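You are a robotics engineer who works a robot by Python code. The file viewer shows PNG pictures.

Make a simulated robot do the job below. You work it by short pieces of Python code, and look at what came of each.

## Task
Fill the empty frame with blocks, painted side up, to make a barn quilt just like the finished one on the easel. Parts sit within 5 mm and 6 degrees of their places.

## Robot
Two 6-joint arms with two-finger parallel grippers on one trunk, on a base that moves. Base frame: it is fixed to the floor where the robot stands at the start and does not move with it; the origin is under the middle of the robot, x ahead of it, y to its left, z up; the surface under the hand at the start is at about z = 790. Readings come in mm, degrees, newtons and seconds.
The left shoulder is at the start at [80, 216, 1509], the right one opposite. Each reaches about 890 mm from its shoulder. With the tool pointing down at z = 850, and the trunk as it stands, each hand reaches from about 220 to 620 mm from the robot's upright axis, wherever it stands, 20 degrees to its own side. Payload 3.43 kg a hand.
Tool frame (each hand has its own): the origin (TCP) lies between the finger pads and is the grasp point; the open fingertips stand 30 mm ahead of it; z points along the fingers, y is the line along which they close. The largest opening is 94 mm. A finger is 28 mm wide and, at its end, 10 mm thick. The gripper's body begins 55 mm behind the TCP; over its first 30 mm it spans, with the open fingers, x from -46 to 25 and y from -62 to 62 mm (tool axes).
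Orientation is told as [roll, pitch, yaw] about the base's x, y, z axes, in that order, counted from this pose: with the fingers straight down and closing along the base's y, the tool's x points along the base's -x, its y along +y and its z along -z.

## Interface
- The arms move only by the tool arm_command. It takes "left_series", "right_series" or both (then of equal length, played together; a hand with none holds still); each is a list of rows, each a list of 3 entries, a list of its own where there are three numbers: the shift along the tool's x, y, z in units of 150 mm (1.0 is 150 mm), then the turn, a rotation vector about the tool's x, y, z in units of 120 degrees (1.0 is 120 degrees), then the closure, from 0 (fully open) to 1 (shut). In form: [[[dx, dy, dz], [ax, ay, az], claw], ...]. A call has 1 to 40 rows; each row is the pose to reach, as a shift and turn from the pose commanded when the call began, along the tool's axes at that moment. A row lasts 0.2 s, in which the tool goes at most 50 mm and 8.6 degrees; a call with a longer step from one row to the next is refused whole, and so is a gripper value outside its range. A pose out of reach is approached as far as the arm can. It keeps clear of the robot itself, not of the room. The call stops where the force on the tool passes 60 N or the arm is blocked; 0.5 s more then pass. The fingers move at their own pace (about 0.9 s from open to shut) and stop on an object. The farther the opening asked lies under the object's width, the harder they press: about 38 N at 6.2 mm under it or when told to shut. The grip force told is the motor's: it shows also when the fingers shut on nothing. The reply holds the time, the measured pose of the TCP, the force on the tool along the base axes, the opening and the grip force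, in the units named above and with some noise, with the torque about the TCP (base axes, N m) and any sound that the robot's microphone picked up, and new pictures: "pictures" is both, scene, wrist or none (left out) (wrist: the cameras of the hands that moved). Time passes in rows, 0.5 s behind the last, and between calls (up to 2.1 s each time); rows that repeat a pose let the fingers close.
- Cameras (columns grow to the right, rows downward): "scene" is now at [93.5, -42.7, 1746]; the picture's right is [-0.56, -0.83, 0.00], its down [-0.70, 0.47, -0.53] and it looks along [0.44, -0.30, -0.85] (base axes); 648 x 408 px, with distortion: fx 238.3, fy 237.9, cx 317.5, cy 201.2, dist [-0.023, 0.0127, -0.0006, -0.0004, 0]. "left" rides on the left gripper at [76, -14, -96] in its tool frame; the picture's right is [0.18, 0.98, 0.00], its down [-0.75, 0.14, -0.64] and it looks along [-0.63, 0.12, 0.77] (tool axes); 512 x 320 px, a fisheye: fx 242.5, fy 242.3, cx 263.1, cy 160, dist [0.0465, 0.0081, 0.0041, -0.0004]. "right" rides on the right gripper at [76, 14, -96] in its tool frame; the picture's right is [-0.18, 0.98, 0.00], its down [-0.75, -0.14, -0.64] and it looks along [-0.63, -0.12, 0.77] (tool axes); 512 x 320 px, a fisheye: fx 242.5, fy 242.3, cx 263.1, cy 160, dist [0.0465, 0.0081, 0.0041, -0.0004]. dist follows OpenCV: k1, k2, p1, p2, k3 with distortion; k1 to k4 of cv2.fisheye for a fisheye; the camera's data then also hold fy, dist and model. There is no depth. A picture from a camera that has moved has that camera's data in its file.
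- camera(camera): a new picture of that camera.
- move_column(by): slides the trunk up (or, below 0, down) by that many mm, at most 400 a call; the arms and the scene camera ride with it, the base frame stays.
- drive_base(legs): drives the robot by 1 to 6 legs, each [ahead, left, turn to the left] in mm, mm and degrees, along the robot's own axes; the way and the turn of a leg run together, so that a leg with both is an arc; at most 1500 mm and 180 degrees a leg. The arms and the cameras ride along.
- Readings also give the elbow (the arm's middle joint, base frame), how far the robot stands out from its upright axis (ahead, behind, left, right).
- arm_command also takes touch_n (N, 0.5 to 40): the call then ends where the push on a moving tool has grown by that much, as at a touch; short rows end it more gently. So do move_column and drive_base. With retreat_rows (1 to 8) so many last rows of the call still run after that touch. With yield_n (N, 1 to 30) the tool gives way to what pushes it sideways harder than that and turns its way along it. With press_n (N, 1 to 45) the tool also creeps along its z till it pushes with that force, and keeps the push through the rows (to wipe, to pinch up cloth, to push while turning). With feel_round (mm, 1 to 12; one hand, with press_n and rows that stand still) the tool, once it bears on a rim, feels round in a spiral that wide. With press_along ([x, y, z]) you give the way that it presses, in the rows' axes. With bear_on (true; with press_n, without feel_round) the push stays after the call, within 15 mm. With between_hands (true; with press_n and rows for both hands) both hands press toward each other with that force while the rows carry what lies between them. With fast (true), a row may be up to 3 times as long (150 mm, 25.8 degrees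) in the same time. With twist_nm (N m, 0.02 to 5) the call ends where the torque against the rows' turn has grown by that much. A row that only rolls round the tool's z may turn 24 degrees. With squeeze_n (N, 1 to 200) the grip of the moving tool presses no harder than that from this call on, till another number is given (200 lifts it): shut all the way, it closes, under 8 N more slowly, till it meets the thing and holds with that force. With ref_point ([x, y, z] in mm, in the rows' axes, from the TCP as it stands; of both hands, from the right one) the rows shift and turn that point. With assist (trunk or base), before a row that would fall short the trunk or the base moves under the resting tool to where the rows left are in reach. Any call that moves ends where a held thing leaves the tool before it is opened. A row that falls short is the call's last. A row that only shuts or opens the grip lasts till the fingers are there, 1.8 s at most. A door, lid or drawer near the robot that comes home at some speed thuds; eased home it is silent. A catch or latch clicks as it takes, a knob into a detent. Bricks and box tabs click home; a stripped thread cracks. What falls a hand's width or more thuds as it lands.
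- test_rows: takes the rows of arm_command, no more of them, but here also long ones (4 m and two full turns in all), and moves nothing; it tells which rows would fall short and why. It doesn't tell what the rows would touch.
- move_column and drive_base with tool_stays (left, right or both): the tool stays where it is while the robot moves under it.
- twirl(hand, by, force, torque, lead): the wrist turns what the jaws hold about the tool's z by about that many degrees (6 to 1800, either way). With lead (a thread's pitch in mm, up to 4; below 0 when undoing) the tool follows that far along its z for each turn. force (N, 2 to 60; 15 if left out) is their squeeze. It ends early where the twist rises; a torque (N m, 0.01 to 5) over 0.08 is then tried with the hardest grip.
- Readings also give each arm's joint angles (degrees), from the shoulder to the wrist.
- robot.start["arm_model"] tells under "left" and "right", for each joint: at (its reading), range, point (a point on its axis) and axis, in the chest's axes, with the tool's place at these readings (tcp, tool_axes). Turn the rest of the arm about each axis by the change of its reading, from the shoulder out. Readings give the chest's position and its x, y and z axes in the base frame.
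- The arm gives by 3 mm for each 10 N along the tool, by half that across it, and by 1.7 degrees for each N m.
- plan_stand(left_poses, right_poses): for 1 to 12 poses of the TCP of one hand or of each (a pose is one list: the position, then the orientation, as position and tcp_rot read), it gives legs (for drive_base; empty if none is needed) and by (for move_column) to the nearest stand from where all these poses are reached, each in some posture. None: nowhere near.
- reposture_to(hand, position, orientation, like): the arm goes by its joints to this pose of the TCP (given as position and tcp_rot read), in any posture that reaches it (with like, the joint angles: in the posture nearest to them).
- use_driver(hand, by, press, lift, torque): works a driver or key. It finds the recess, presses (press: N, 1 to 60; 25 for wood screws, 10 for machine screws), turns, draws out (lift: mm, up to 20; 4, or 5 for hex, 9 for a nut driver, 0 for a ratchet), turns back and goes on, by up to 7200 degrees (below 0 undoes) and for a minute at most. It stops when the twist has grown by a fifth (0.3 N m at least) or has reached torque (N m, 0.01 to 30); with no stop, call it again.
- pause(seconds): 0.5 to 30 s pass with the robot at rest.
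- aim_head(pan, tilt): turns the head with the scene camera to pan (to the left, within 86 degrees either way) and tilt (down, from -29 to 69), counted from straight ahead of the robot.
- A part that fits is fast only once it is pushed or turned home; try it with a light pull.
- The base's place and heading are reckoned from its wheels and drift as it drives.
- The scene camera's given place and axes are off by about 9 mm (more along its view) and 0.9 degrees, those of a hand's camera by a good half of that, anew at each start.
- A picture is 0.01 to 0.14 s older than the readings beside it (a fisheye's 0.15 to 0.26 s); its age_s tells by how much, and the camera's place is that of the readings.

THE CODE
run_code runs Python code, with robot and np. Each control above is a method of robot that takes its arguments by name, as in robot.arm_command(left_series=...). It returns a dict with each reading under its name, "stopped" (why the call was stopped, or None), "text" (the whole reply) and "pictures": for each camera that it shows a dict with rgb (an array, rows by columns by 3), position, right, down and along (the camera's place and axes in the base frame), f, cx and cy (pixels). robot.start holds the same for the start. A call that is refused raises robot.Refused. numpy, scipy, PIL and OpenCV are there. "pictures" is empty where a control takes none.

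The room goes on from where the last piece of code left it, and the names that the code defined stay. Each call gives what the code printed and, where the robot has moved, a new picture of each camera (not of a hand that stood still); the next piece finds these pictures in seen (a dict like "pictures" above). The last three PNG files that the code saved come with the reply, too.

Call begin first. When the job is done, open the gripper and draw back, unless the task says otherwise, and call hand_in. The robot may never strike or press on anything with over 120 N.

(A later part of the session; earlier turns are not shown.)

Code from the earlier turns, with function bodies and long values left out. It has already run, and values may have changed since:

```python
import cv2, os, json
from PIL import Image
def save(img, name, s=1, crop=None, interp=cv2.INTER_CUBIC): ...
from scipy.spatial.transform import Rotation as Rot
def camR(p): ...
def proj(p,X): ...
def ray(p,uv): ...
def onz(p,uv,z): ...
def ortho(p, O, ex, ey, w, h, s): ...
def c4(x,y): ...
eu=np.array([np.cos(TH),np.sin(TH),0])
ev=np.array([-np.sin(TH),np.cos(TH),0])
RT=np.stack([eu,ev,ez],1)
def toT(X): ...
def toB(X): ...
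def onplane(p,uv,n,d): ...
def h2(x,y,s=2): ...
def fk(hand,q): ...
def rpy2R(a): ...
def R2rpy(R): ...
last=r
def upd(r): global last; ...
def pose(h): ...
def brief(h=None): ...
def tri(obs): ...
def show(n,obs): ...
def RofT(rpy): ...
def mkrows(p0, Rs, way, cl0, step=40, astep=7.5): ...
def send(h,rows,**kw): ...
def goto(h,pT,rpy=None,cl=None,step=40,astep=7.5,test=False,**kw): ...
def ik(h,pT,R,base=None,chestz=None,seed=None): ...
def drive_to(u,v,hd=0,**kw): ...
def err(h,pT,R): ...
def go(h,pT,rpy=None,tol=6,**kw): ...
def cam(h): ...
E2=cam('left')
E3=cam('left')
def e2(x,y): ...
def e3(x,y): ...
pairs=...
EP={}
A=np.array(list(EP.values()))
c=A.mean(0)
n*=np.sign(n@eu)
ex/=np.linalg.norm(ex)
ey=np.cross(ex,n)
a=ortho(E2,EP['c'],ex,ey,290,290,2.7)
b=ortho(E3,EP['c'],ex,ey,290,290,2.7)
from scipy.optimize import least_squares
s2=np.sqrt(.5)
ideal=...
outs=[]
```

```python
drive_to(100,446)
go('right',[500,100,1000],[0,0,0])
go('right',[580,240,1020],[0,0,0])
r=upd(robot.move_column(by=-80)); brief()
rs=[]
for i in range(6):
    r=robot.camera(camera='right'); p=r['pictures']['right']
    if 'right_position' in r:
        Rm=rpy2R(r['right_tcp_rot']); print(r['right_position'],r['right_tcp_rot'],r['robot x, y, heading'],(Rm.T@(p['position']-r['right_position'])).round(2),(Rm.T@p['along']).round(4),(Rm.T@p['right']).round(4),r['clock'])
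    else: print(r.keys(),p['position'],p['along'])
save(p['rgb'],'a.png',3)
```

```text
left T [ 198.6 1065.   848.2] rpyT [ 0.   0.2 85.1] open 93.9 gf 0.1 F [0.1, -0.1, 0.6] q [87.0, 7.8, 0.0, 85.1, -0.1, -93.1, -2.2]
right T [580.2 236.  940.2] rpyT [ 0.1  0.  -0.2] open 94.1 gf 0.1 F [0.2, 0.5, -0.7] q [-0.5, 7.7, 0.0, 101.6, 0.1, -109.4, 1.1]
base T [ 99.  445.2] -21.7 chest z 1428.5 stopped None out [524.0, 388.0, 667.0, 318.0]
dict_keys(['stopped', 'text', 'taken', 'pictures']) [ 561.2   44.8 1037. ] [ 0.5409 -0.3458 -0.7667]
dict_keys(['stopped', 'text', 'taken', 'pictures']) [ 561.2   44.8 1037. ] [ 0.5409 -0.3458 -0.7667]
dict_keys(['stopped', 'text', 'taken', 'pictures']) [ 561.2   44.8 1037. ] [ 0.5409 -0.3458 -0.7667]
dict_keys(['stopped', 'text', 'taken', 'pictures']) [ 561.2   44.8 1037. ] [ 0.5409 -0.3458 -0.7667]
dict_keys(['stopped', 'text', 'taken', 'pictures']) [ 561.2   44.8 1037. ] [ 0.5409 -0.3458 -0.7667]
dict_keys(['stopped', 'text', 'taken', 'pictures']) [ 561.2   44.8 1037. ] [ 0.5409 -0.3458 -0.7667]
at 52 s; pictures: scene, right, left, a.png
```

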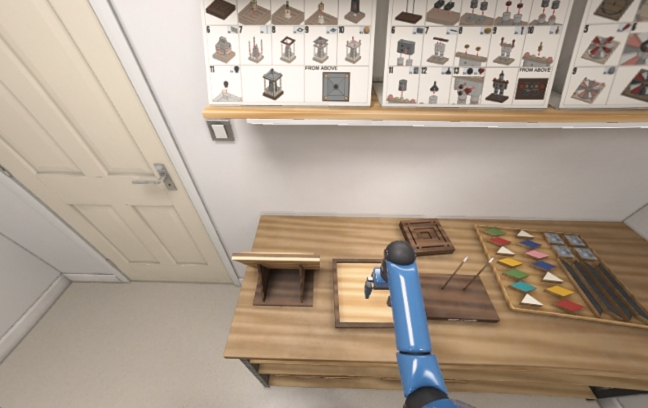

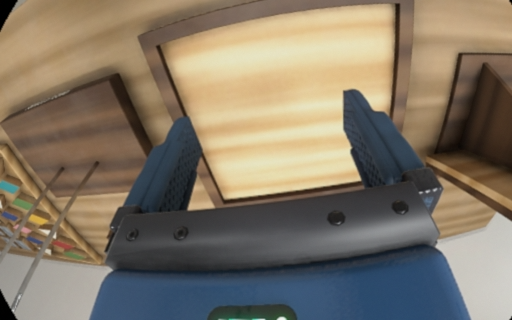

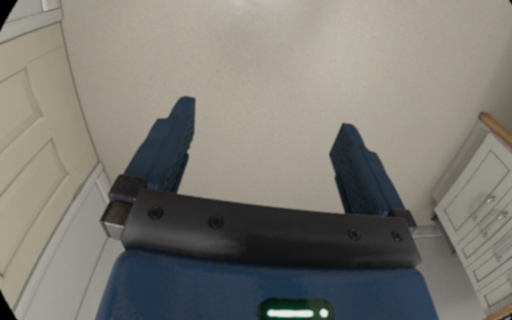

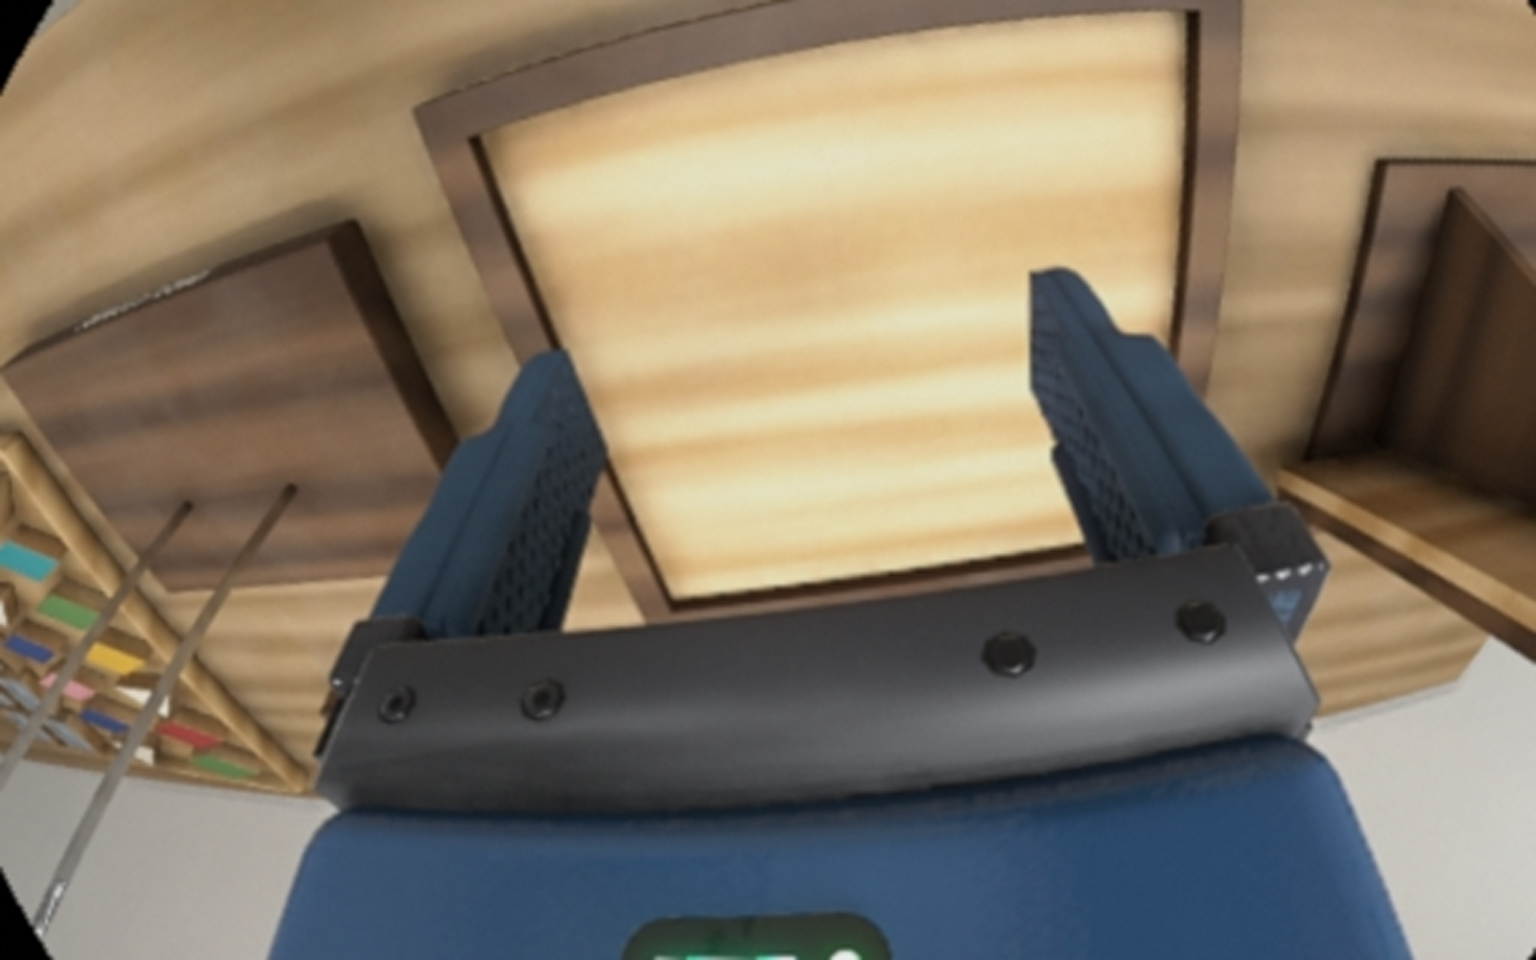

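```python
H='right'
def snap(wait=0.5):
    r=upd(robot.pause(seconds=wait)); p=dict(cam(H))
    p['tcp']=np.array(r[H+'_position'],float); p['Rt']=rpy2R(r[H+'_tcp_rot']); p['q']=r[H+'_joint angles']; p['open']=r[H+'_opening']; p['base']=r['robot x, y, heading']; p['chest']=r['chest position']; p['F']=r[H+'_force']
    return p
cal=[snap()]
poses=[([600,240,990],[0,0,0]),([650,240,930],[0,0,0]),([590,190,900],[0,0,20]),([620,230,960],[0,0,45]),([640,200,970],[0,0,90]),([670,220,960],[0,0,135]),([690,250,950],[0,0,160]),([640,260,890],[0,0,90]),([620,260,980],[0,0,-10]),([620,280,960],[0,0,-45]),([640,290,970],[0,0,-90]),([670,280,960],[0,0,-135]),([690,250,900],[0,0,-160]),([640,240,880],[0,0,-80]),([600,250,960],[0,12,0]),([640,250,960],[0,-14,0]),([610,290,950],[14,0,0]),([610,210,950],[-14,0,0]),([700,200,870],[0,0,0]),([600,300,870],[0,0,-15])]
for p,a in poses:
    q,e,_=ik(H,p,a)
    if e>0.5: print('skip',p,a,q); continue
    go(H,p,a); cal.append(snap())
for p in cal:
    print(toT(p['tcp']).round(1),(p['Rt'].T@(p['position']-p['tcp'])).round(2),(p['Rt'].T@p['along']).round(4),(p['Rt'].T@p['right']).round(4),p['base'],p['chest'])
def sheet(ims,name,nc=4,s=1):
    ims=list(ims)
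    while len(ims)%nc: ims.append(np.zeros_like(ims[0]))
    im=np.vstack([np.hstack(ims[i:i+nc]) for i in range(0,len(ims),nc)]); save(im,name,s,interp=cv2.INTER_AREA if s<1 else cv2.INTER_CUBIC)
sheet([p['rgb'] for p in cal],'a.png',4,.8)
```

```text
skip [600, 240, 990] [0, 0, 0] [  -1.    12.6    0.   103.8    0.  -115.     1.3]
skip [600, 250, 960] [0, 12, 0] [  -2.2   16.7    0.    90.4    0.6 -115.     2.7]
[580.1 236.  939.8] [ 76.63  15.66 -96.87] [-0.6309 -0.1171  0.767 ] [-0.1843  0.9829 -0.0014] [258.6, 375.7, -21.7] [261.2, 374.4, 1428.4]
[651.7 242.8 929.4] [ 75.76  15.37 -96.37] [-0.6322 -0.1179  0.7657] [-1.837e-01  9.831e-01 -3.000e-04] [258.6, 375.7, -21.7] [261.3, 374.4, 1428.4]
[587.9 189.4 901.2] [ 75.29  14.44 -96.9 ] [-0.6315 -0.118   0.7663] [-1.831e-01  9.830e-01  6.000e-04] [258.6, 375.7, -21.7] [261.0, 374.4, 1428.4]
[620.9 227.7 960.9] [ 75.38  16.18 -94.89] [-0.6316 -0.1195  0.766 ] [-1.868e-01  9.824e-01 -8.000e-04] [258.6, 375.7, -21.7] [261.1, 374.5, 1428.4]
[639.  200.7 969.2] [ 75.66  14.14 -96.86] [-0.6317 -0.1192  0.7659] [-1.857e-01  9.826e-01 -2.000e-04] [258.6, 375.7, -21.7] [261.0, 374.5, 1428.4]
[670.3 219.8 959.5] [ 75.16  14.07 -96.97] [-0.6302 -0.119   0.7673] [-1.847e-01  9.829e-01  6.000e-04] [258.6, 375.7, -21.7] [261.1, 374.4, 1428.4]
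[688.4 249.4 950.6] [ 75.34  11.63 -95.72] [-0.631  -0.1181  0.7667] [-1.837e-01  9.830e-01  2.000e-04] [258.6, 375.7, -21.7] [261.0, 374.4, 1428.4]
[642.2 262.1 889.1] [ 75.7   14.78 -96.16] [-0.6308 -0.118   0.7669] [-1.832e-01  9.831e-01  6.000e-04] [258.6, 375.7, -21.7] [261.0, 374.5, 1428.4]
[618.7 259.1 980.6] [ 76.83  15.38 -98.07] [-0.6309 -0.1178  0.7668] [-1.835e-01  9.830e-01 -1.000e-04] [258.6, 375.7, -21.7] [261.0, 374.4, 1428.4]
[620.2 279.1 958.7] [ 77.41  15.86 -96.82] [-0.6316 -0.1205  0.7658] [-0.184   0.9829  0.003 ] [258.6, 375.7, -21.7] [261.1, 374.4, 1428.4]
[639.2 290.1 970.7] [ 77.    15.75 -96.62] [-0.631  -0.1161  0.7671] [-0.1845  0.9828 -0.0031] [258.6, 375.7, -21.7] [261.2, 374.4, 1428.4]
[672.9 280.7 959.2] [ 76.27  12.3  -97.99] [-0.6299 -0.1187  0.7676] [-0.1834  0.9831  0.0016] [258.6, 375.7, -21.7] [261.2, 374.4, 1428.4]
[690.1 249.3 901.3] [ 77.04  14.16 -97.77] [-0.631  -0.1161  0.767 ] [-0.1822  0.9832 -0.0012] [258.6, 375.7, -21.7] [261.1, 374.3, 1428.4]
[638.3 242.3 879.2] [ 76.4   13.43 -95.91] [-0.6312 -0.1191  0.7664] [-1.855e-01  9.827e-01  1.000e-04] [258.6, 375.7, -21.7] [260.9, 374.5, 1428.4]
[639.9 248.1 961.3] [ 76.96  14.75 -96.04] [-0.6301 -0.1162  0.7678] [-0.1831  0.9831 -0.0014] [258.6, 375.7, -21.7] [261.0, 374.5, 1428.4]
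[608.4 289.9 950.6] [ 76.17  15.05 -96.13] [-0.6321 -0.12    0.7655] [-0.1842  0.9829  0.0019] [258.6, 375.7, -21.7] [261.1, 374.4, 1428.4]
[611.9 209.6 948.9] [ 78.    14.63 -95.72] [-0.6294 -0.1184  0.768 ] [-1.848e-01  9.828e-01  2.000e-04] [258.6, 375.7, -21.7] [261.0, 374.4, 1428.4]
[699.  198.9 870.4] [ 76.61  16.19 -96.95] [-0.6323 -0.1207  0.7653] [-1.874e-01  9.823e-01 -1.000e-04] [258.6, 375.7, -21.7] [261.4, 374.2, 1428.4]
[601.9 302.1 870.9] [ 76.85  13.25 -95.08] [-0.6325 -0.1191  0.7654] [-1.847e-01  9.828e-01  2.000e-04] [258.6, 375.7, -21.7] [261.3, 374.3, 1428.4]
at 92 s; pictures: scene, right, a.png
```

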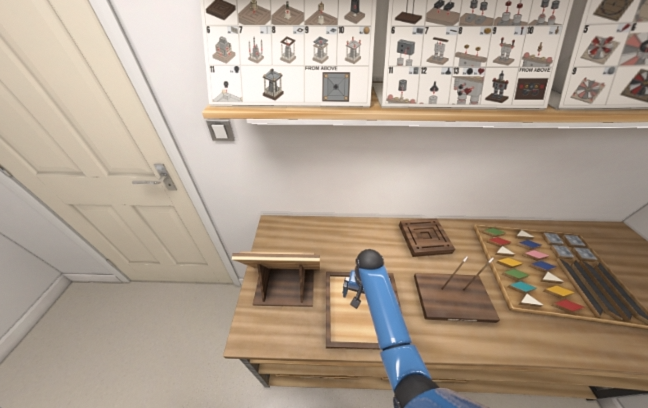

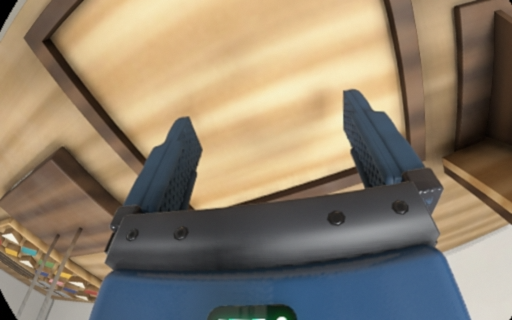

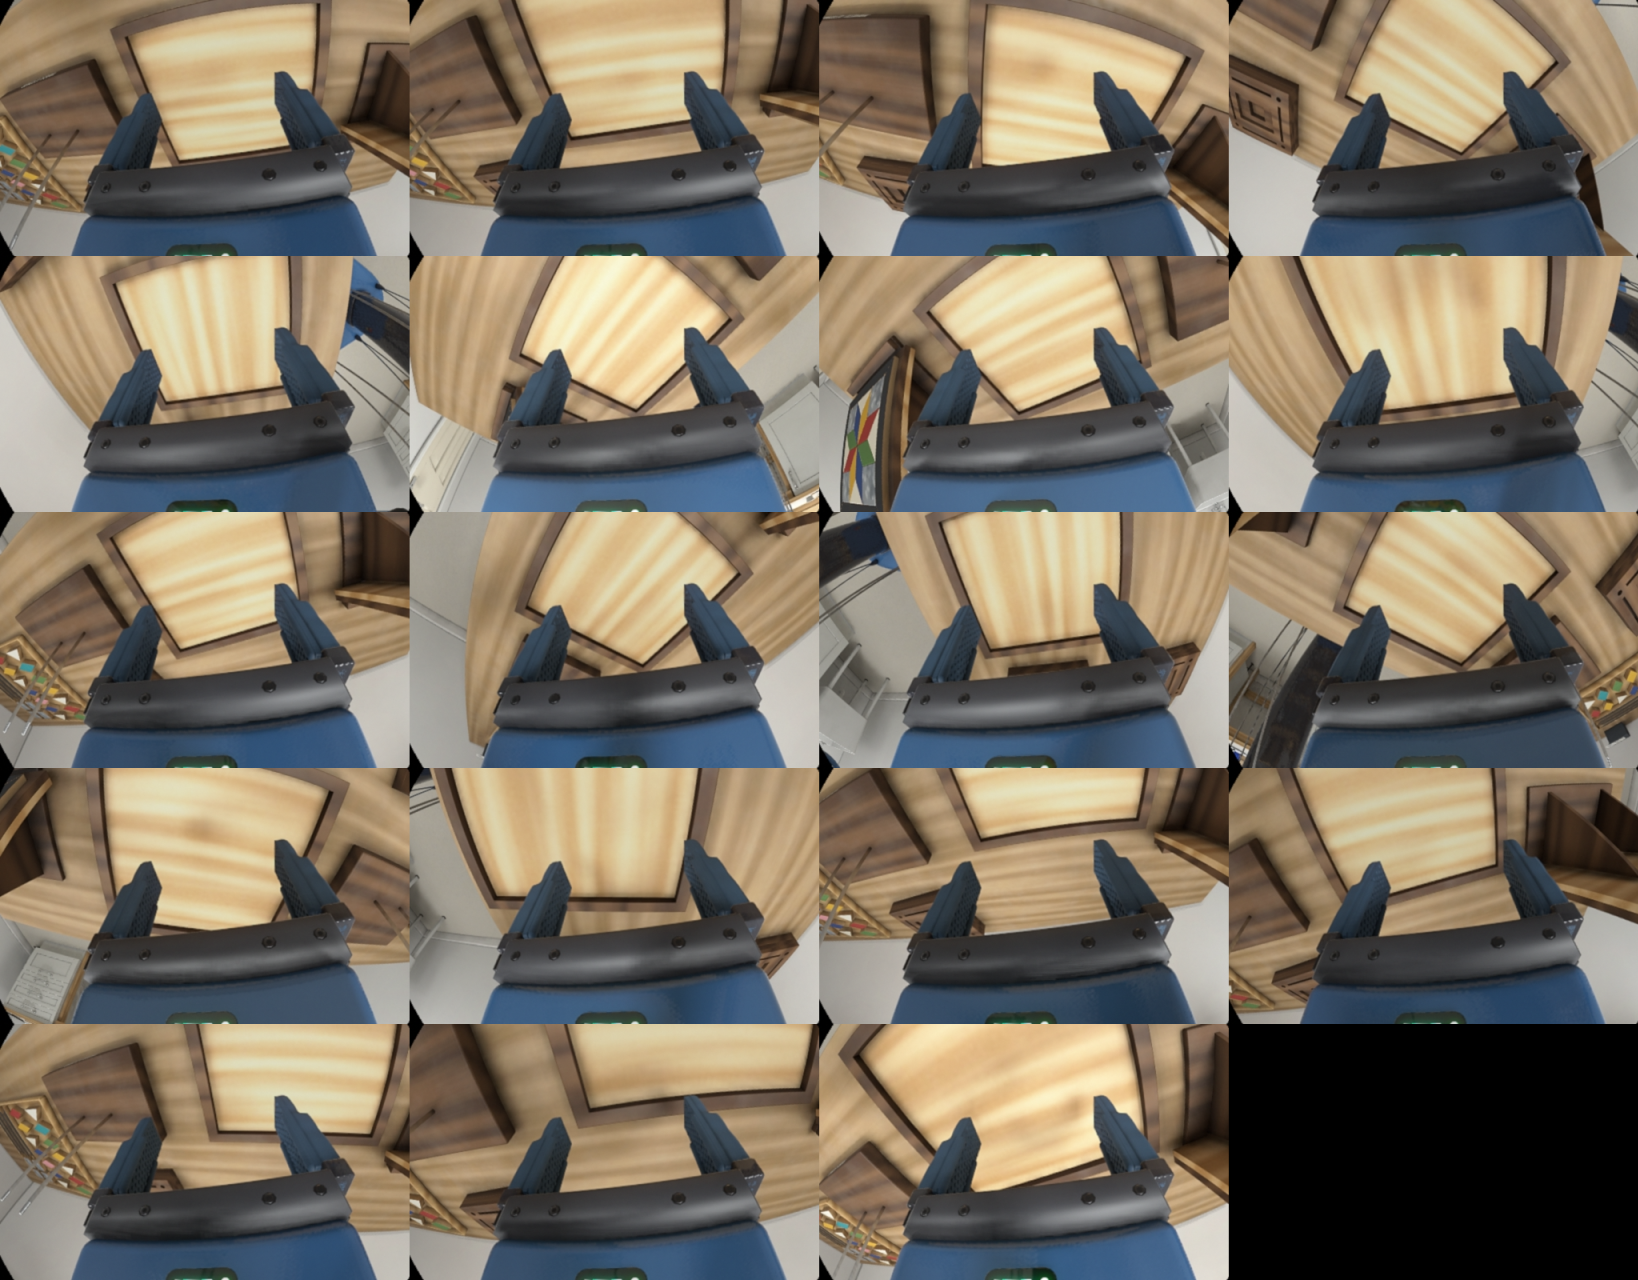

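```python
from scipy import ndimage as ndi
# nominal camera mount in the tool frame
Tc0=np.array([76.,14,-96])
M=np.mean([p['Rt'].T@camR(p) for p in cal],0); U,_,Vt=np.linalg.svd(M); Rc0=U@Vt
print(Rc0.round(4), np.mean([p['Rt'].T@(p['position']-p['tcp']) for p in cal],0))
def orth(M):
    U,_,Vt=np.linalg.svd(M); return U@Vt
def toolpose(p):
    Rt=orth(camR(p))@Rc0.T; return p['position']-Rt@Tc0, Rt
HE=np.zeros(6)   # correction of the mount: rotvec (camera axes), shift (tool axes)
INTR=np.array([1.,0,0])
def mkcam(p,t,Rt,he=None,intr=None):
    he=HE if he is None else he; intr=INTR if intr is None else intr
    R=Rt@Rc0@Rot.from_rotvec(he[:3]).as_matrix()
    return dict(rgb=p['rgb'],position=t+Rt@(Tc0+he[3:]),right=R[:,0],down=R[:,1],along=R[:,2],f=242.5*intr[0],fy=242.3*intr[0],cx=263.1+intr[1],cy=160+intr[2],dist=p['dist'],model='fisheye',t=t,Rt=Rt,open=p['open'])
def camT(p,he=None,intr=None):
    t,Rt=toolpose(p); return mkcam(p,toT(t),RT.T@Rt,he,intr)
def camTool(p): return mkcam(p,np.zeros(3),np.eye(3))
def hull(c,X,m):
    uv=proj(c,X); cv2.fillConvexPoly(m,cv2.convexHull((uv*16).astype(np.int32)),1,shift=4)
def box(x,y,z): return np.array([[a,b,c] for a in x for b in y for c in z],float)
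def gmask(p,dil=3):
    c=camTool(p); m=np.zeros((320,512),np.uint8); w=p['open']/2
    for s in (1,-1):
        hull(c,box((-14,14),(s*w,s*(w+10)),(0,30)),m)
        hull(c,box((-14,14),(s*w,s*(w+18)),(-20,8)),m)
        hull(c,box((-14,16),(s*w,s*(w+22)),(-58,-20)),m)
    body=np.array([(370,645),(560,630),(800,605),(1090,563),(1240,543),(1320,700),(1345,790),(1410,960),(265,960),(318,770)])/3
    cv2.fillPoly(m,[body.astype(np.int32)],1)
    m=cv2.dilate(m,cv2.getStructuringElement(cv2.MORPH_ELLIPSE,(2*dil+1,2*dil+1)))
    yy,xx=np.mgrid[:320,:512]; m[np.hypot(xx-263,yy-160)>272]=1; m[:2]=1; m[:,:2]=1; m[:,-2:]=1; m[-2:]=1
    return m
p=cal[0]; im=p['rgb'].copy(); m=gmask(p,0); im=cv2.resize(im,None,fx=3,fy=3,interpolation=cv2.INTER_CUBIC)
cs,_=cv2.findContours(cv2.resize(m,None,fx=3,fy=3,interpolation=cv2.INTER_NEAREST),cv2.RETR_LIST,cv2.CHAIN_APPROX_NONE); cv2.drawContours(im,cs,-1,(255,0,0),1)
Image.fromarray(im).save('a.png')
sheet([ortho(camT(cal[i]),[640,245,800],[0,-1,0],[-1,0,0],320,320,1.6) for i in (0,3,4,6,10,11)],'b.png',3)
```

```text
[[-0.1843 -0.7534 -0.6312]
 [ 0.9829 -0.1413 -0.1184]
 [ 0.     -0.6422  0.7666]] [ 76.34006049  14.58012616 -96.51776579]
at 92 s; pictures: a.png, b.png
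```

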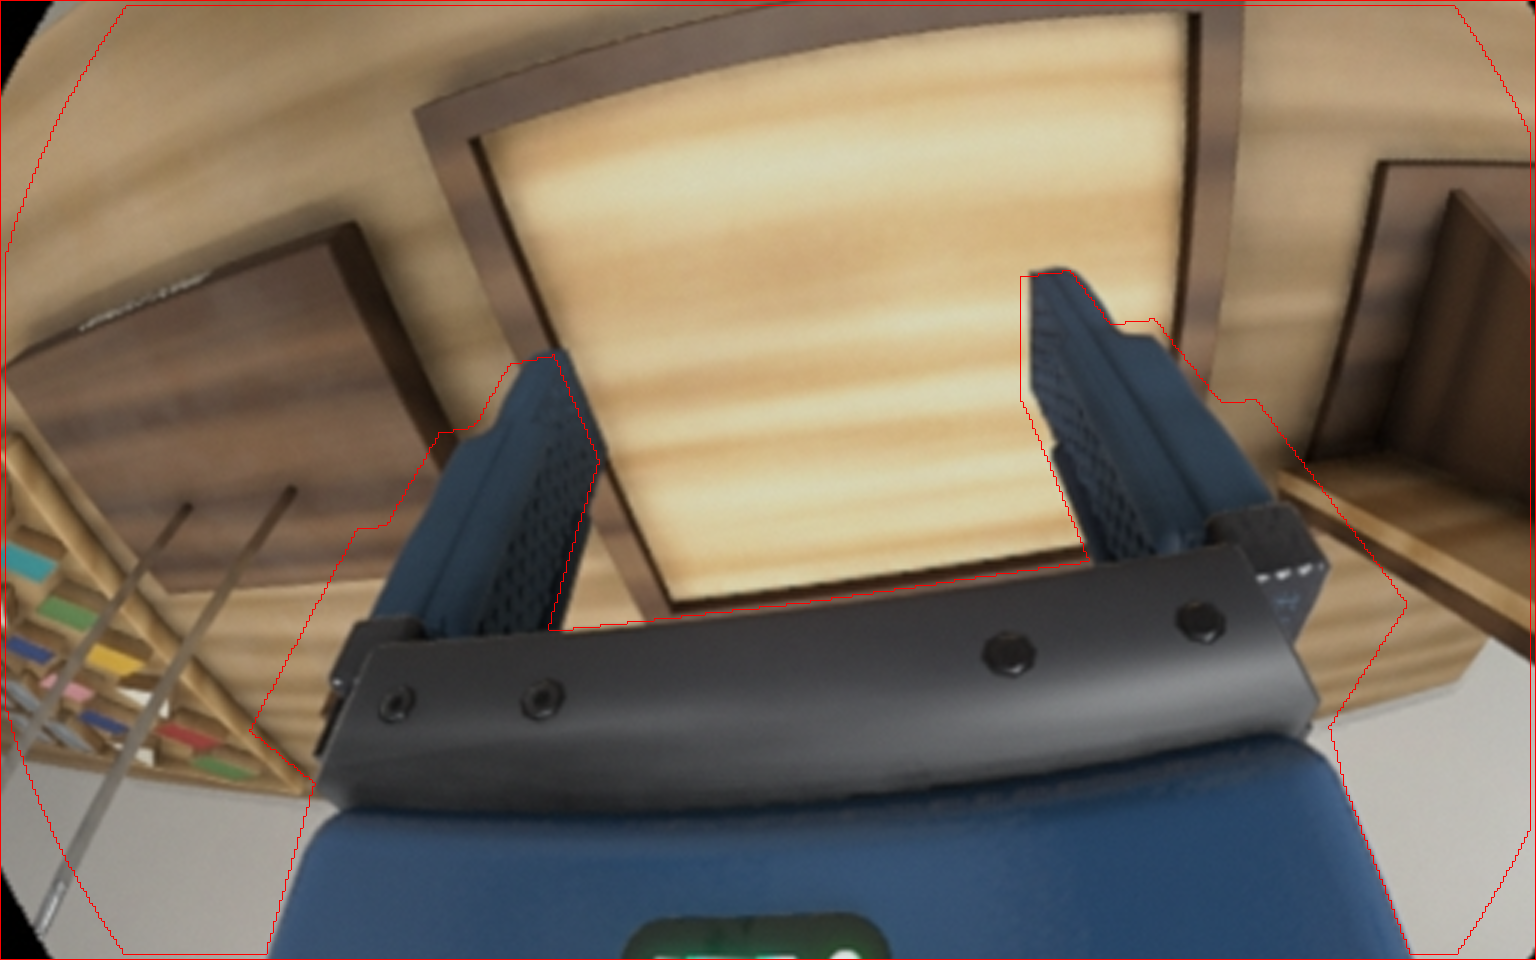

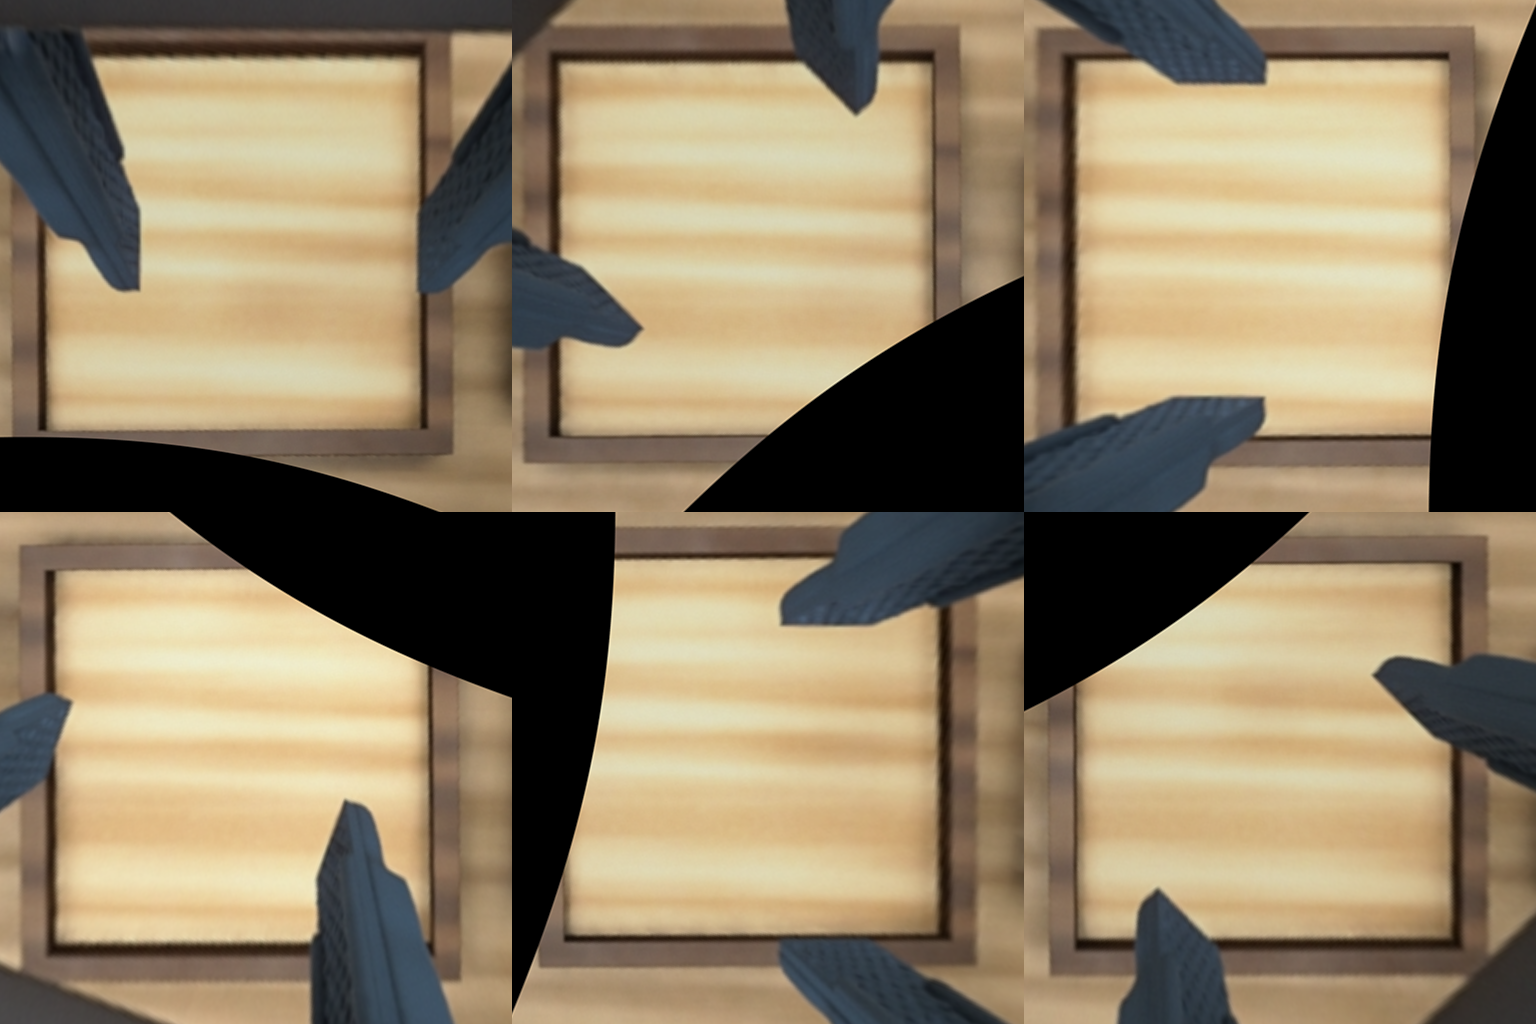

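```python
def rz(a): a=np.radians(a); return np.array([[np.cos(a),-np.sin(a),0],[np.sin(a),np.cos(a),0],[0,0,1]])
def samp(img,uv):
    return cv2.remap(img,uv[...,0].astype(np.float32),uv[...,1].astype(np.float32),cv2.INTER_CUBIC,borderMode=cv2.BORDER_REPLICATE)
def nrm2(c,X,Tg,Nv):
    uv=proj(c,X); t=proj(c,X+Tg*.5)-uv; t/=np.linalg.norm(t,axis=1)[:,None]+1e-9
    n=np.c_[-t[:,1],t[:,0]]; s=np.sign(((proj(c,X+Nv*.5)-uv)*n).sum(1)); return uv,t,n*s[:,None]
def findedge(c,F,mask,X,Tg,Nv,rng,thr):
    # F: float image that falls along Nv across the edge
    uv,t,n=nrm2(c,X,Tg,Nv); s=np.arange(-rng-1.5,rng+1.51,.25)
    G=uv[:,None,:]+s[None,:,None]*n[:,None,:]
    pr=sum(samp(F,G+k*t[:,None,:]) for k in (-1.5,-.75,0,.75,1.5))/5
    g=-(pr[:,4:]-pr[:,:-4]); sg=s[2:-2]
    ok=(uv[:,0]>0)&(uv[:,0]<511)&(uv[:,1]>0)&(uv[:,1]<319)
    mk=cv2.remap(mask,G[...,0].astype(np.float32),G[...,1].astype(np.float32),cv2.INTER_NEAREST,borderValue=1)
    g=np.where(mk[:,2:-2]>0,-1e3,g)
    i=np.argmax(g[:,3:-3],1)+3; a=np.arange(len(i)); gm=g[a,i]
    W=np.stack([g[a,i+k] for k in range(-3,4)],1)
    ok&=(gm>thr)&(W.min(1)>-900)&(W[:,2]<=gm)&(W[:,4]<=gm)&(mk[:,len(s)//2]==0)
    Wc=np.maximum(W-.6*gm[:,None],0); off=sg[i]+(Wc*np.arange(-3,4)*.25).sum(1)/(Wc.sum(1)+1e-9)
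    return uv+off[:,None]*n,n,ok,gm
def lum(p): return p['rgb'].astype(np.float32).mean(2)
def frame_pts(fr,k,kind,t):
    cu,cv,th,Sx,Wd,zf,zr=fr; R=rz(th+90*k); t=np.asarray(t)
    d=Sx/2+(Wd if kind=='out' else 0); z=zf if kind=='floor' else zr
    X=np.c_[np.full(len(t),d),t,np.zeros(len(t))]@R.T+[cu,cv,z]
    return X,R[:,1],R[:,0]
def frame_obs(c,p,fr,rng,kinds='ABC'):
    F=lum(p); m=gmask(p); O=[]
    t=np.arange(-108,108.1,4)
    for k in range(4):
        R=rz(fr[2]+90*k); dc=(c['position']-[fr[0],fr[1],0])@R[:,0]
        todo=[]
        if 'A' in kinds: todo.append(('floor' if dc<fr[3]/2 else 'top',-1 if False else 1,12,'A'))
        if 'B' in kinds and dc<fr[3]/2-60: todo.append(('top',-1,5,'B'))
        if 'C' in kinds and dc<fr[3]/2+fr[4]: todo.append(('out',-1,6,'C'))
        for kind,sg,thr,lab in todo:
            X,Tg,Nv=frame_pts(fr,k,kind,t)
            uv,n,ok,gm=findedge(c,F,m,X,Tg,Nv*sg,rng if lab!='B' else min(rng,2),thr)
            if ok.sum()>2: O.append((k,kind,t[ok],uv[ok],n[ok],lab))
    return O
def frame_res(c,fr,O,bias=(0,0,0)):
    return np.concatenate([((proj(c,frame_pts(fr,k,kind,t)[0])-uv)*n).sum(1)+bias['ABC'.index(lab)] for k,kind,t,uv,n,lab in O]) if O else np.zeros(0)
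FR=np.array([645,260,0,235,16,796,806.]); he=np.zeros(6); bias=np.zeros(3)
for it,(rng,kinds) in enumerate([(8,'A'),(4,'A'),(4,'AC'),(3,'ABC'),(2.5,'ABC')]):
    OB=[frame_obs(camT(p,he),p,FR,rng,kinds) for p in cal]
    def res(x): return np.r_[np.concatenate([frame_res(camT(p,x[7:13]),x[:7],O) for p,O in zip(cal,OB)]),(x[:7]-FR)*.01,x[10:13]*.02]
    s=least_squares(res,np.r_[FR,he],loss='soft_l1',f_scale=.5,x_scale=[1]*7+[.005]*3+[1]*3); FR=s.x[:7]; he=s.x[7:]
    print(FR.round(2),np.degrees(he[:3]).round(2),he[3:].round(2),len(s.fun),np.median(np.abs(s.fun)).round(3),s.fun.std().round(3))
def pert(p,x,he,intr=None):
    t,Rt=toolpose(p); return mkcam(p,toT(t)+x[:3],Rot.from_rotvec(np.radians(x[3:])).as_matrix()@RT.T@Rt,he,intr)
for p,O in zip(cal,OB):
    s=least_squares(lambda x:np.r_[frame_res(pert(p,x,he),FR,O),x[:3]*.3,x[3:]*1.5],np.zeros(6),loss='soft_l1',f_scale=.5)
    print(s.x.round(2),'tcp-camtool',toT(p['tcp']-toolpose(p)[0]).round(1),np.median(np.abs(frame_res(camT(p,he),FR,O))).round(2),np.median(np.abs(s.fun)).round(2),len(s.fun))
```

```text
[6.4809e+02 2.5627e+02 4.3000e-01 2.3963e+02 1.6000e+01 8.3543e+02
 8.5213e+02] [-0.05 -0.21 -0.34] [  1.8   -1.28 -41.55] 1747 0.318 0.702
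[6.4816e+02 2.5626e+02 5.4000e-01 2.3941e+02 1.6000e+01 8.2183e+02
 8.3680e+02] [-0.06 -0.13 -0.41] [  1.81  -1.64 -27.74] 1766 0.312 0.557
[6.4817e+02 2.5632e+02 6.5000e-01 2.3924e+02 1.6610e+01 8.4436e+02
 8.5302e+02] [-0.22 -0.02 -0.52] [  2.71  -1.91 -49.73] 3042 0.338 0.66
[6.4820e+02 2.5629e+02 5.6000e-01 2.3935e+02 1.6360e+01 8.5104e+02
 8.6006e+02] [-0.27 -0.   -0.44] [  2.98  -2.14 -56.34] 4226 0.358 0.611
[6.4819e+02 2.5628e+02 5.7000e-01 2.3928e+02 1.6360e+01 8.5382e+02
 8.6283e+02] [-0.26 -0.01 -0.44] [  2.9   -2.08 -59.1 ] 4233 0.36 0.583
[-0.15 -0.13 -0.06 -0.05  0.11 -0.07] tcp-camtool [ 0.7 -1.8 -0.8] 0.23 0.1 310
[ 0.67  0.39  0.26  0.01  0.25 -0.11] tcp-camtool [-0.4 -1.4 -0.5] 0.19 0.11 321
[-0.13  0.45 -0.61 -0.14  0.08 -0.2 ] tcp-camtool [-0.5 -0.7 -0.9] 0.31 0.09 192
[ 0.78 -0.62  1.4  -0.07  0.11 -0.  ] tcp-camtool [ 1.  -1.9  1.1] 0.59 0.08 342
[ 0.02  0.   -0.07 -0.06  0.09  0.06] tcp-camtool [ 0.  -0.4 -0.9] 0.18 0.1 368
[-0.66  0.26  0.36 -0.09  0.01 -0.05] tcp-camtool [ 0.5 -0.5 -0.9] 0.32 0.08 338
[ 0.36 -0.23  0.61 -0.21 -0.11 -0.13] tcp-camtool [-0.2 -2.4  0.3] 0.37 0.09 390
[ 0.24  1.13 -0.06 -0.07  0.09 -0.16] tcp-camtool [ 0.8 -0.3 -0.1] 0.24 0.15 287
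[ 0.76 -0.44 -0.7   0.05 -0.03 -0.11] tcp-camtool [ 0.6 -1.6 -2.1] 0.21 0.11 393
[ 0.81 -0.12  0.27  0.11  0.01 -0.06] tcp-camtool [-0.2 -2.1 -0.9] 0.28 0.07 336
[-1.57 -0.07 -0.32  0.22  0.04 -0.  ] tcp-camtool [-2.  -1.  -0.6] 0.96 0.09 372
[ 0.52 -0.67  0.17 -0.01 -0.16 -0.01] tcp-camtool [ 0.9 -1.5 -1.9] 0.57 0.08 353
[-0.78  0.86 -0.66  0.14 -0.15 -0.2 ] tcp-camtool [-1.1  0.1 -1.7] 0.9 0.12 229
numpy/_core/fromnumeric.py:3860: RuntimeWarning: Mean of empty slice.
  return _methods._mean(a, axis=axis, dtype=dtype,
numpy/_core/_methods.py:144: RuntimeWarning: invalid value encountered in scalar divide
  ret = ret.dtype.type(ret / rcount)
[0. 0. 0. 0. 0. 0.] tcp-camtool [ 0.7 -0.3  0.1] nan 0.0 6
[ 1.71  0.01  2.25 -0.07 -0.29  0.06] tcp-camtool [ 1.  -1.   0.4] 2.9 0.44 9
[ 1.46 -0.95  1.87  0.18 -0.23  0.76] tcp-camtool [ 0.1 -0.8 -0.5] 0.58 0.13 55
[-1.41 -0.02 -1.71 -0.3   0.27  0.25] tcp-camtool [ 2.2 -0.5  0.6] 2.17 0.22 24
[0. 0. 0. 0. 0. 0.] tcp-camtool [ 0.5 -1.9 -1.1] nan 0.0 6
[0. 0. 0. 0. 0. 0.] tcp-camtool [0.9 0.6 0.8] nan 0.0 6
at 92 s; pictures: none, as the robot has not moved
```

```python
np.set_printoptions(suppress=True,linewidth=170)
from scipy.sparse import lil_matrix
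FR=np.array([648.2,256.3,.5,239.3,16.3,795,804.]); he=np.r_[np.radians([-.26,0,-.44]),2.9,-2.1,0]; N=len(cal); PX=np.zeros((N,6)); intr=np.array([1.,0,0]); bias=np.zeros(3)
def ba(FR,he,PX,intr,bias,OB,fit_intr):
    def unpack(x): return x[:7],x[7:13],x[13:16],x[16:19],x[19:].reshape(-1,6)
    def res(x):
        fr,h,I,b,px=unpack(x); o=[]
        for p,O,d in zip(cal,OB,px):
            r=frame_res(pert(p,d,h,I),fr,O,b)/.25; r=np.sign(r)*np.sqrt(2*(np.sqrt(1+r*r)-1))*.4
            o.append(np.r_[r,d[:3]/.7,d[3:]/.13])
        o.append(np.r_[h[3:]/3,(I-[1,0,0])/(np.array([.01,2,2]) if fit_intr else 1e-5),b/.3])
        return o
    x0=np.r_[FR,he,intr,bias,PX.ravel()]; o=res(x0); J=lil_matrix((sum(map(len,o)),len(x0)),dtype=int); k=0
    for i,a in enumerate(o):
        J[k:k+len(a),:19]=1
        if i<N: J[k:k+len(a),19+6*i:25+6*i]=1
        k+=len(a)
    from scipy.optimize._numdiff import approx_derivative
    f=lambda x:np.concatenate(res(x)); x=x0
    for it in range(8):
        Jm=approx_derivative(f,x,method='2-point',abs_step=1e-5,sparsity=J).toarray(); x=x-np.linalg.solve(Jm.T@Jm+1e-6*np.eye(len(x)),Jm.T@f(x))
    sd=np.sqrt(np.diag(np.linalg.inv(Jm.T@Jm+1e-6*np.eye(len(x)))))
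    return unpack(x),sd,(f(x)**2).sum()
for it,(rng,kinds) in enumerate([(7,'A'),(3,'AC'),(2.5,'ABC'),(2,'ABC')]):
    OB=[frame_obs(pert(p,d,he,intr),p,FR,rng,kinds) for p,d in zip(cal,PX)]
    (FR,he,intr,bias,PX),sd,cost=ba(FR,he,PX,intr,bias,OB,False)
    print(FR.round(2),np.degrees(he[:3]).round(2),he[3:].round(2),bias.round(2),cost.round())
print(sd[:19].round(3))
for p,d,O in zip(cal,PX,OB):
    r=frame_res(pert(p,d,he,intr),FR,O,bias); print(d.round(2),toT(p['tcp']-toolpose(p)[0]).round(1),len(r),r.std().round(2))
(FR2,he2,intr2,bias2,PX2),sd2,cost2=ba(FR,he,PX,intr,bias,OB,True)
print(FR2.round(2),np.degrees(he2[:3]).round(2),he2[3:].round(2),intr2.round(4),bias2.round(2),cost2.round(),sd2[:19].round(3))
```

```text
[648.25 255.85  -1.   238.94  16.3  795.15 812.68] [-0.03 -1.09  0.82] [ 1.2   1.23 -0.23] [-0.06  0.    0.  ] 140.0
[648.58 256.09  -0.35 238.35  15.87 793.08 803.8 ] [-0.01 -0.69  0.31] [ 1.33 -0.17  2.76] [-0.06  0.   -0.03] 420.0
[648.52 256.18  -0.15 237.56  16.29 793.39 802.35] [-0.05 -0.57  0.16] [ 1.22 -0.63  3.37] [-0.04 -0.03  0.12] 377.0
[648.53 256.25  -0.06 237.43  16.27 792.74 801.73] [-0.05 -0.52  0.08] [ 1.17 -0.8   4.17] [-0.04 -0.01  0.12] 373.0
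[0.221 0.221 0.312 1.337 0.162 2.736 2.709 0.001 0.004 0.004 0.681 0.66  2.294 0.    0.    0.    0.158 0.163 0.177]
[ 0.14  0.12  0.45 -0.   -0.07  0.03] [ 0.7 -1.8 -0.8] 303 0.18
[ 0.34 -0.05  0.87  0.02  0.03 -0.  ] [-0.4 -1.4 -0.5] 316 0.12
[-0.2   0.92 -0.08  0.06 -0.   -0.09] [-0.5 -0.7 -0.9] 187 0.14
[ 0.52 -0.3   1.7   0.03 -0.07  0.05] [ 1.  -1.9  1.1] 336 0.12
[-0.14  0.12  0.19  0.09  0.02  0.08] [ 0.  -0.4 -0.9] 358 0.14
[-0.15  0.32  0.77  0.06  0.08  0.03] [ 0.5 -0.5 -0.9] 336 0.13
[ 0.62 -0.66  1.05 -0.09  0.03 -0.04] [-0.2 -2.4  0.3] 384 0.17
[ 0.73  0.95  0.86  0.11  0.02 -0.07] [ 0.8 -0.3 -0.1] 280 0.14
[ 0.72 -0.65 -0.45 -0.04 -0.14 -0.04] [ 0.6 -1.6 -2.1] 382 0.17
[ 1.29  0.14  0.61  0.   -0.15  0.06] [-0.2 -2.1 -0.9] 327 0.12
[-0.82  0.15 -0.01  0.05  0.08  0.05] [-2.  -1.  -0.6] 373 0.13
[ 0.75 -0.58  0.56 -0.12 -0.05  0.08] [ 0.9 -1.5 -1.9] 348 0.12
[-0.82  0.48  0.19  0.05  0.03 -0.09] [-1.1  0.1 -1.7] 223 0.11
numpy/_core/_methods.py:222: RuntimeWarning: Degrees of freedom <= 0 for slice
  ret = _var(a, axis=axis, dtype=dtype, out=out, ddof=ddof,
numpy/_core/_methods.py:180: RuntimeWarning: invalid value encountered in divide
  arrmean = um.true_divide(arrmean, div, out=arrmean,
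numpy/_core/_methods.py:214: RuntimeWarning: invalid value encountered in scalar divide
  ret = ret.dtype.type(ret / rcount)
[0. 0. 0. 0. 0. 0.] [ 0.7 -0.3  0.1] 0 nan
[-2.05 -0.   -2.19  0.07  0.39 -0.07] [ 1.  -1.   0.4] 17 0.64
[0. 0. 0. 0. 0. 0.] [ 0.1 -0.8 -0.5] 0 nan
[-0.93 -3.53 -3.31 -0.55  0.23 -0.08] [ 2.2 -0.5  0.6] 36 0.49
[ 0.    2.58 -1.21  0.17  0.02  0.03] [ 0.5 -1.9 -1.1] 9 0.1
[0. 0. 0. 0. 0. 0.] [0.9 0.6 0.8] 0 nan
[648.53 256.25  -0.06 237.95  16.3  792.82 801.84] [ 0.26 -0.7   0.07] [ 1.83 -0.94  4.28] [ 1.0001 -0.9461 -1.833 ] [-0.11  0.08  0.2 ] 368.0 [0.221 0.223 0.311 1.371 0.163 2.74  2.714 0.004 0.005 0.004 0.785 0.693 2.349 0.003 0.827 1.128 0.171 0.175 0.19 ]
at 92 s; pictures: none, as the robot has not moved
```

```python
HE=he.copy()
sheet([ortho(camT(cal[i]),[630,250,795],[0,-1,0],[-1,0,0],440,440,.9) for i in (0,10,11,12,13,14,15,16,17,18)],'a.png',4)
for i in range(11,19): print(i,toT(cal[i]['tcp']).round(),cal[i]['F'])
print(last['text'])
r=robot.camera(camera='scene'); save(r['pictures']['scene']['rgb'],'b.png',4,(210,200,530,390))
```

```text
11 [673. 281. 959.] [0.1, -0.5, -0.1]
12 [690. 249. 901.] [0.5, 0.1, 0.3]
13 [638. 242. 879.] [0.5, -0.4, 0.0]
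14 [640. 248. 961.] [-0.2, -0.5, 0.3]
15 [608. 290. 951.] [-0.5, 0.3, -0.4]
16 [612. 210. 949.] [-0.4, 0.2, 0.3]
17 [699. 199. 870.] [-0.3, -0.4, -0.9]
18 [602. 302. 871.] [-0.6, 0.1, -0.3]
clock: 92.0
left_position: [583.2, 913.0, 848.0]
left_tcp_rot: [0.0, 0.2, 63.1]
left_force: [-0.3, 1.2, 0.7]
left_mean force: [-0.02, 0.14, 0.02]
left_torque: [0.0, 0.0, 0.0]
left_opening: 93.9
left_gripper_force: 0.0
left_joint angles: [87.0, 7.8, 0.0, 85.1, -0.1, -93.1, -2.2]
left_elbow: [448.0, 625.1, 1076.8]
right_position: [671.2, 54.6, 870.9]
right_tcp_rot: [0.1, 0.0, -37.0]
right_force: [-0.6, 0.1, -0.3]
right_mean force: [-0.05, 0.08, 0.01]
right_torque: [0.0, 0.01, 0.02]
right_opening: 94.1
right_gripper_force: 0.0
right_joint angles: [-9.2, 10.8, 0.0, 85.1, 0.0, -95.8, 24.6]
right_elbow: [355.0, 119.7, 1083.0]
trunk travel left (down, up): [-760.0, 80.0]
robot x, y, heading: [258.6, 375.7, -21.7]
stands out: [548.0, 388.0, 667.0, 318.0]
chest position: [261.3, 374.3, 1428.4]
chest axes: [[0.9291, -0.37, -0.0004], [0.37, 0.9291, 0.0], [0.0003, -0.0001, 1.0]]
head pan, tilt: [0.1, 45.0]
at 92 s; pictures: a.png, b.png
```

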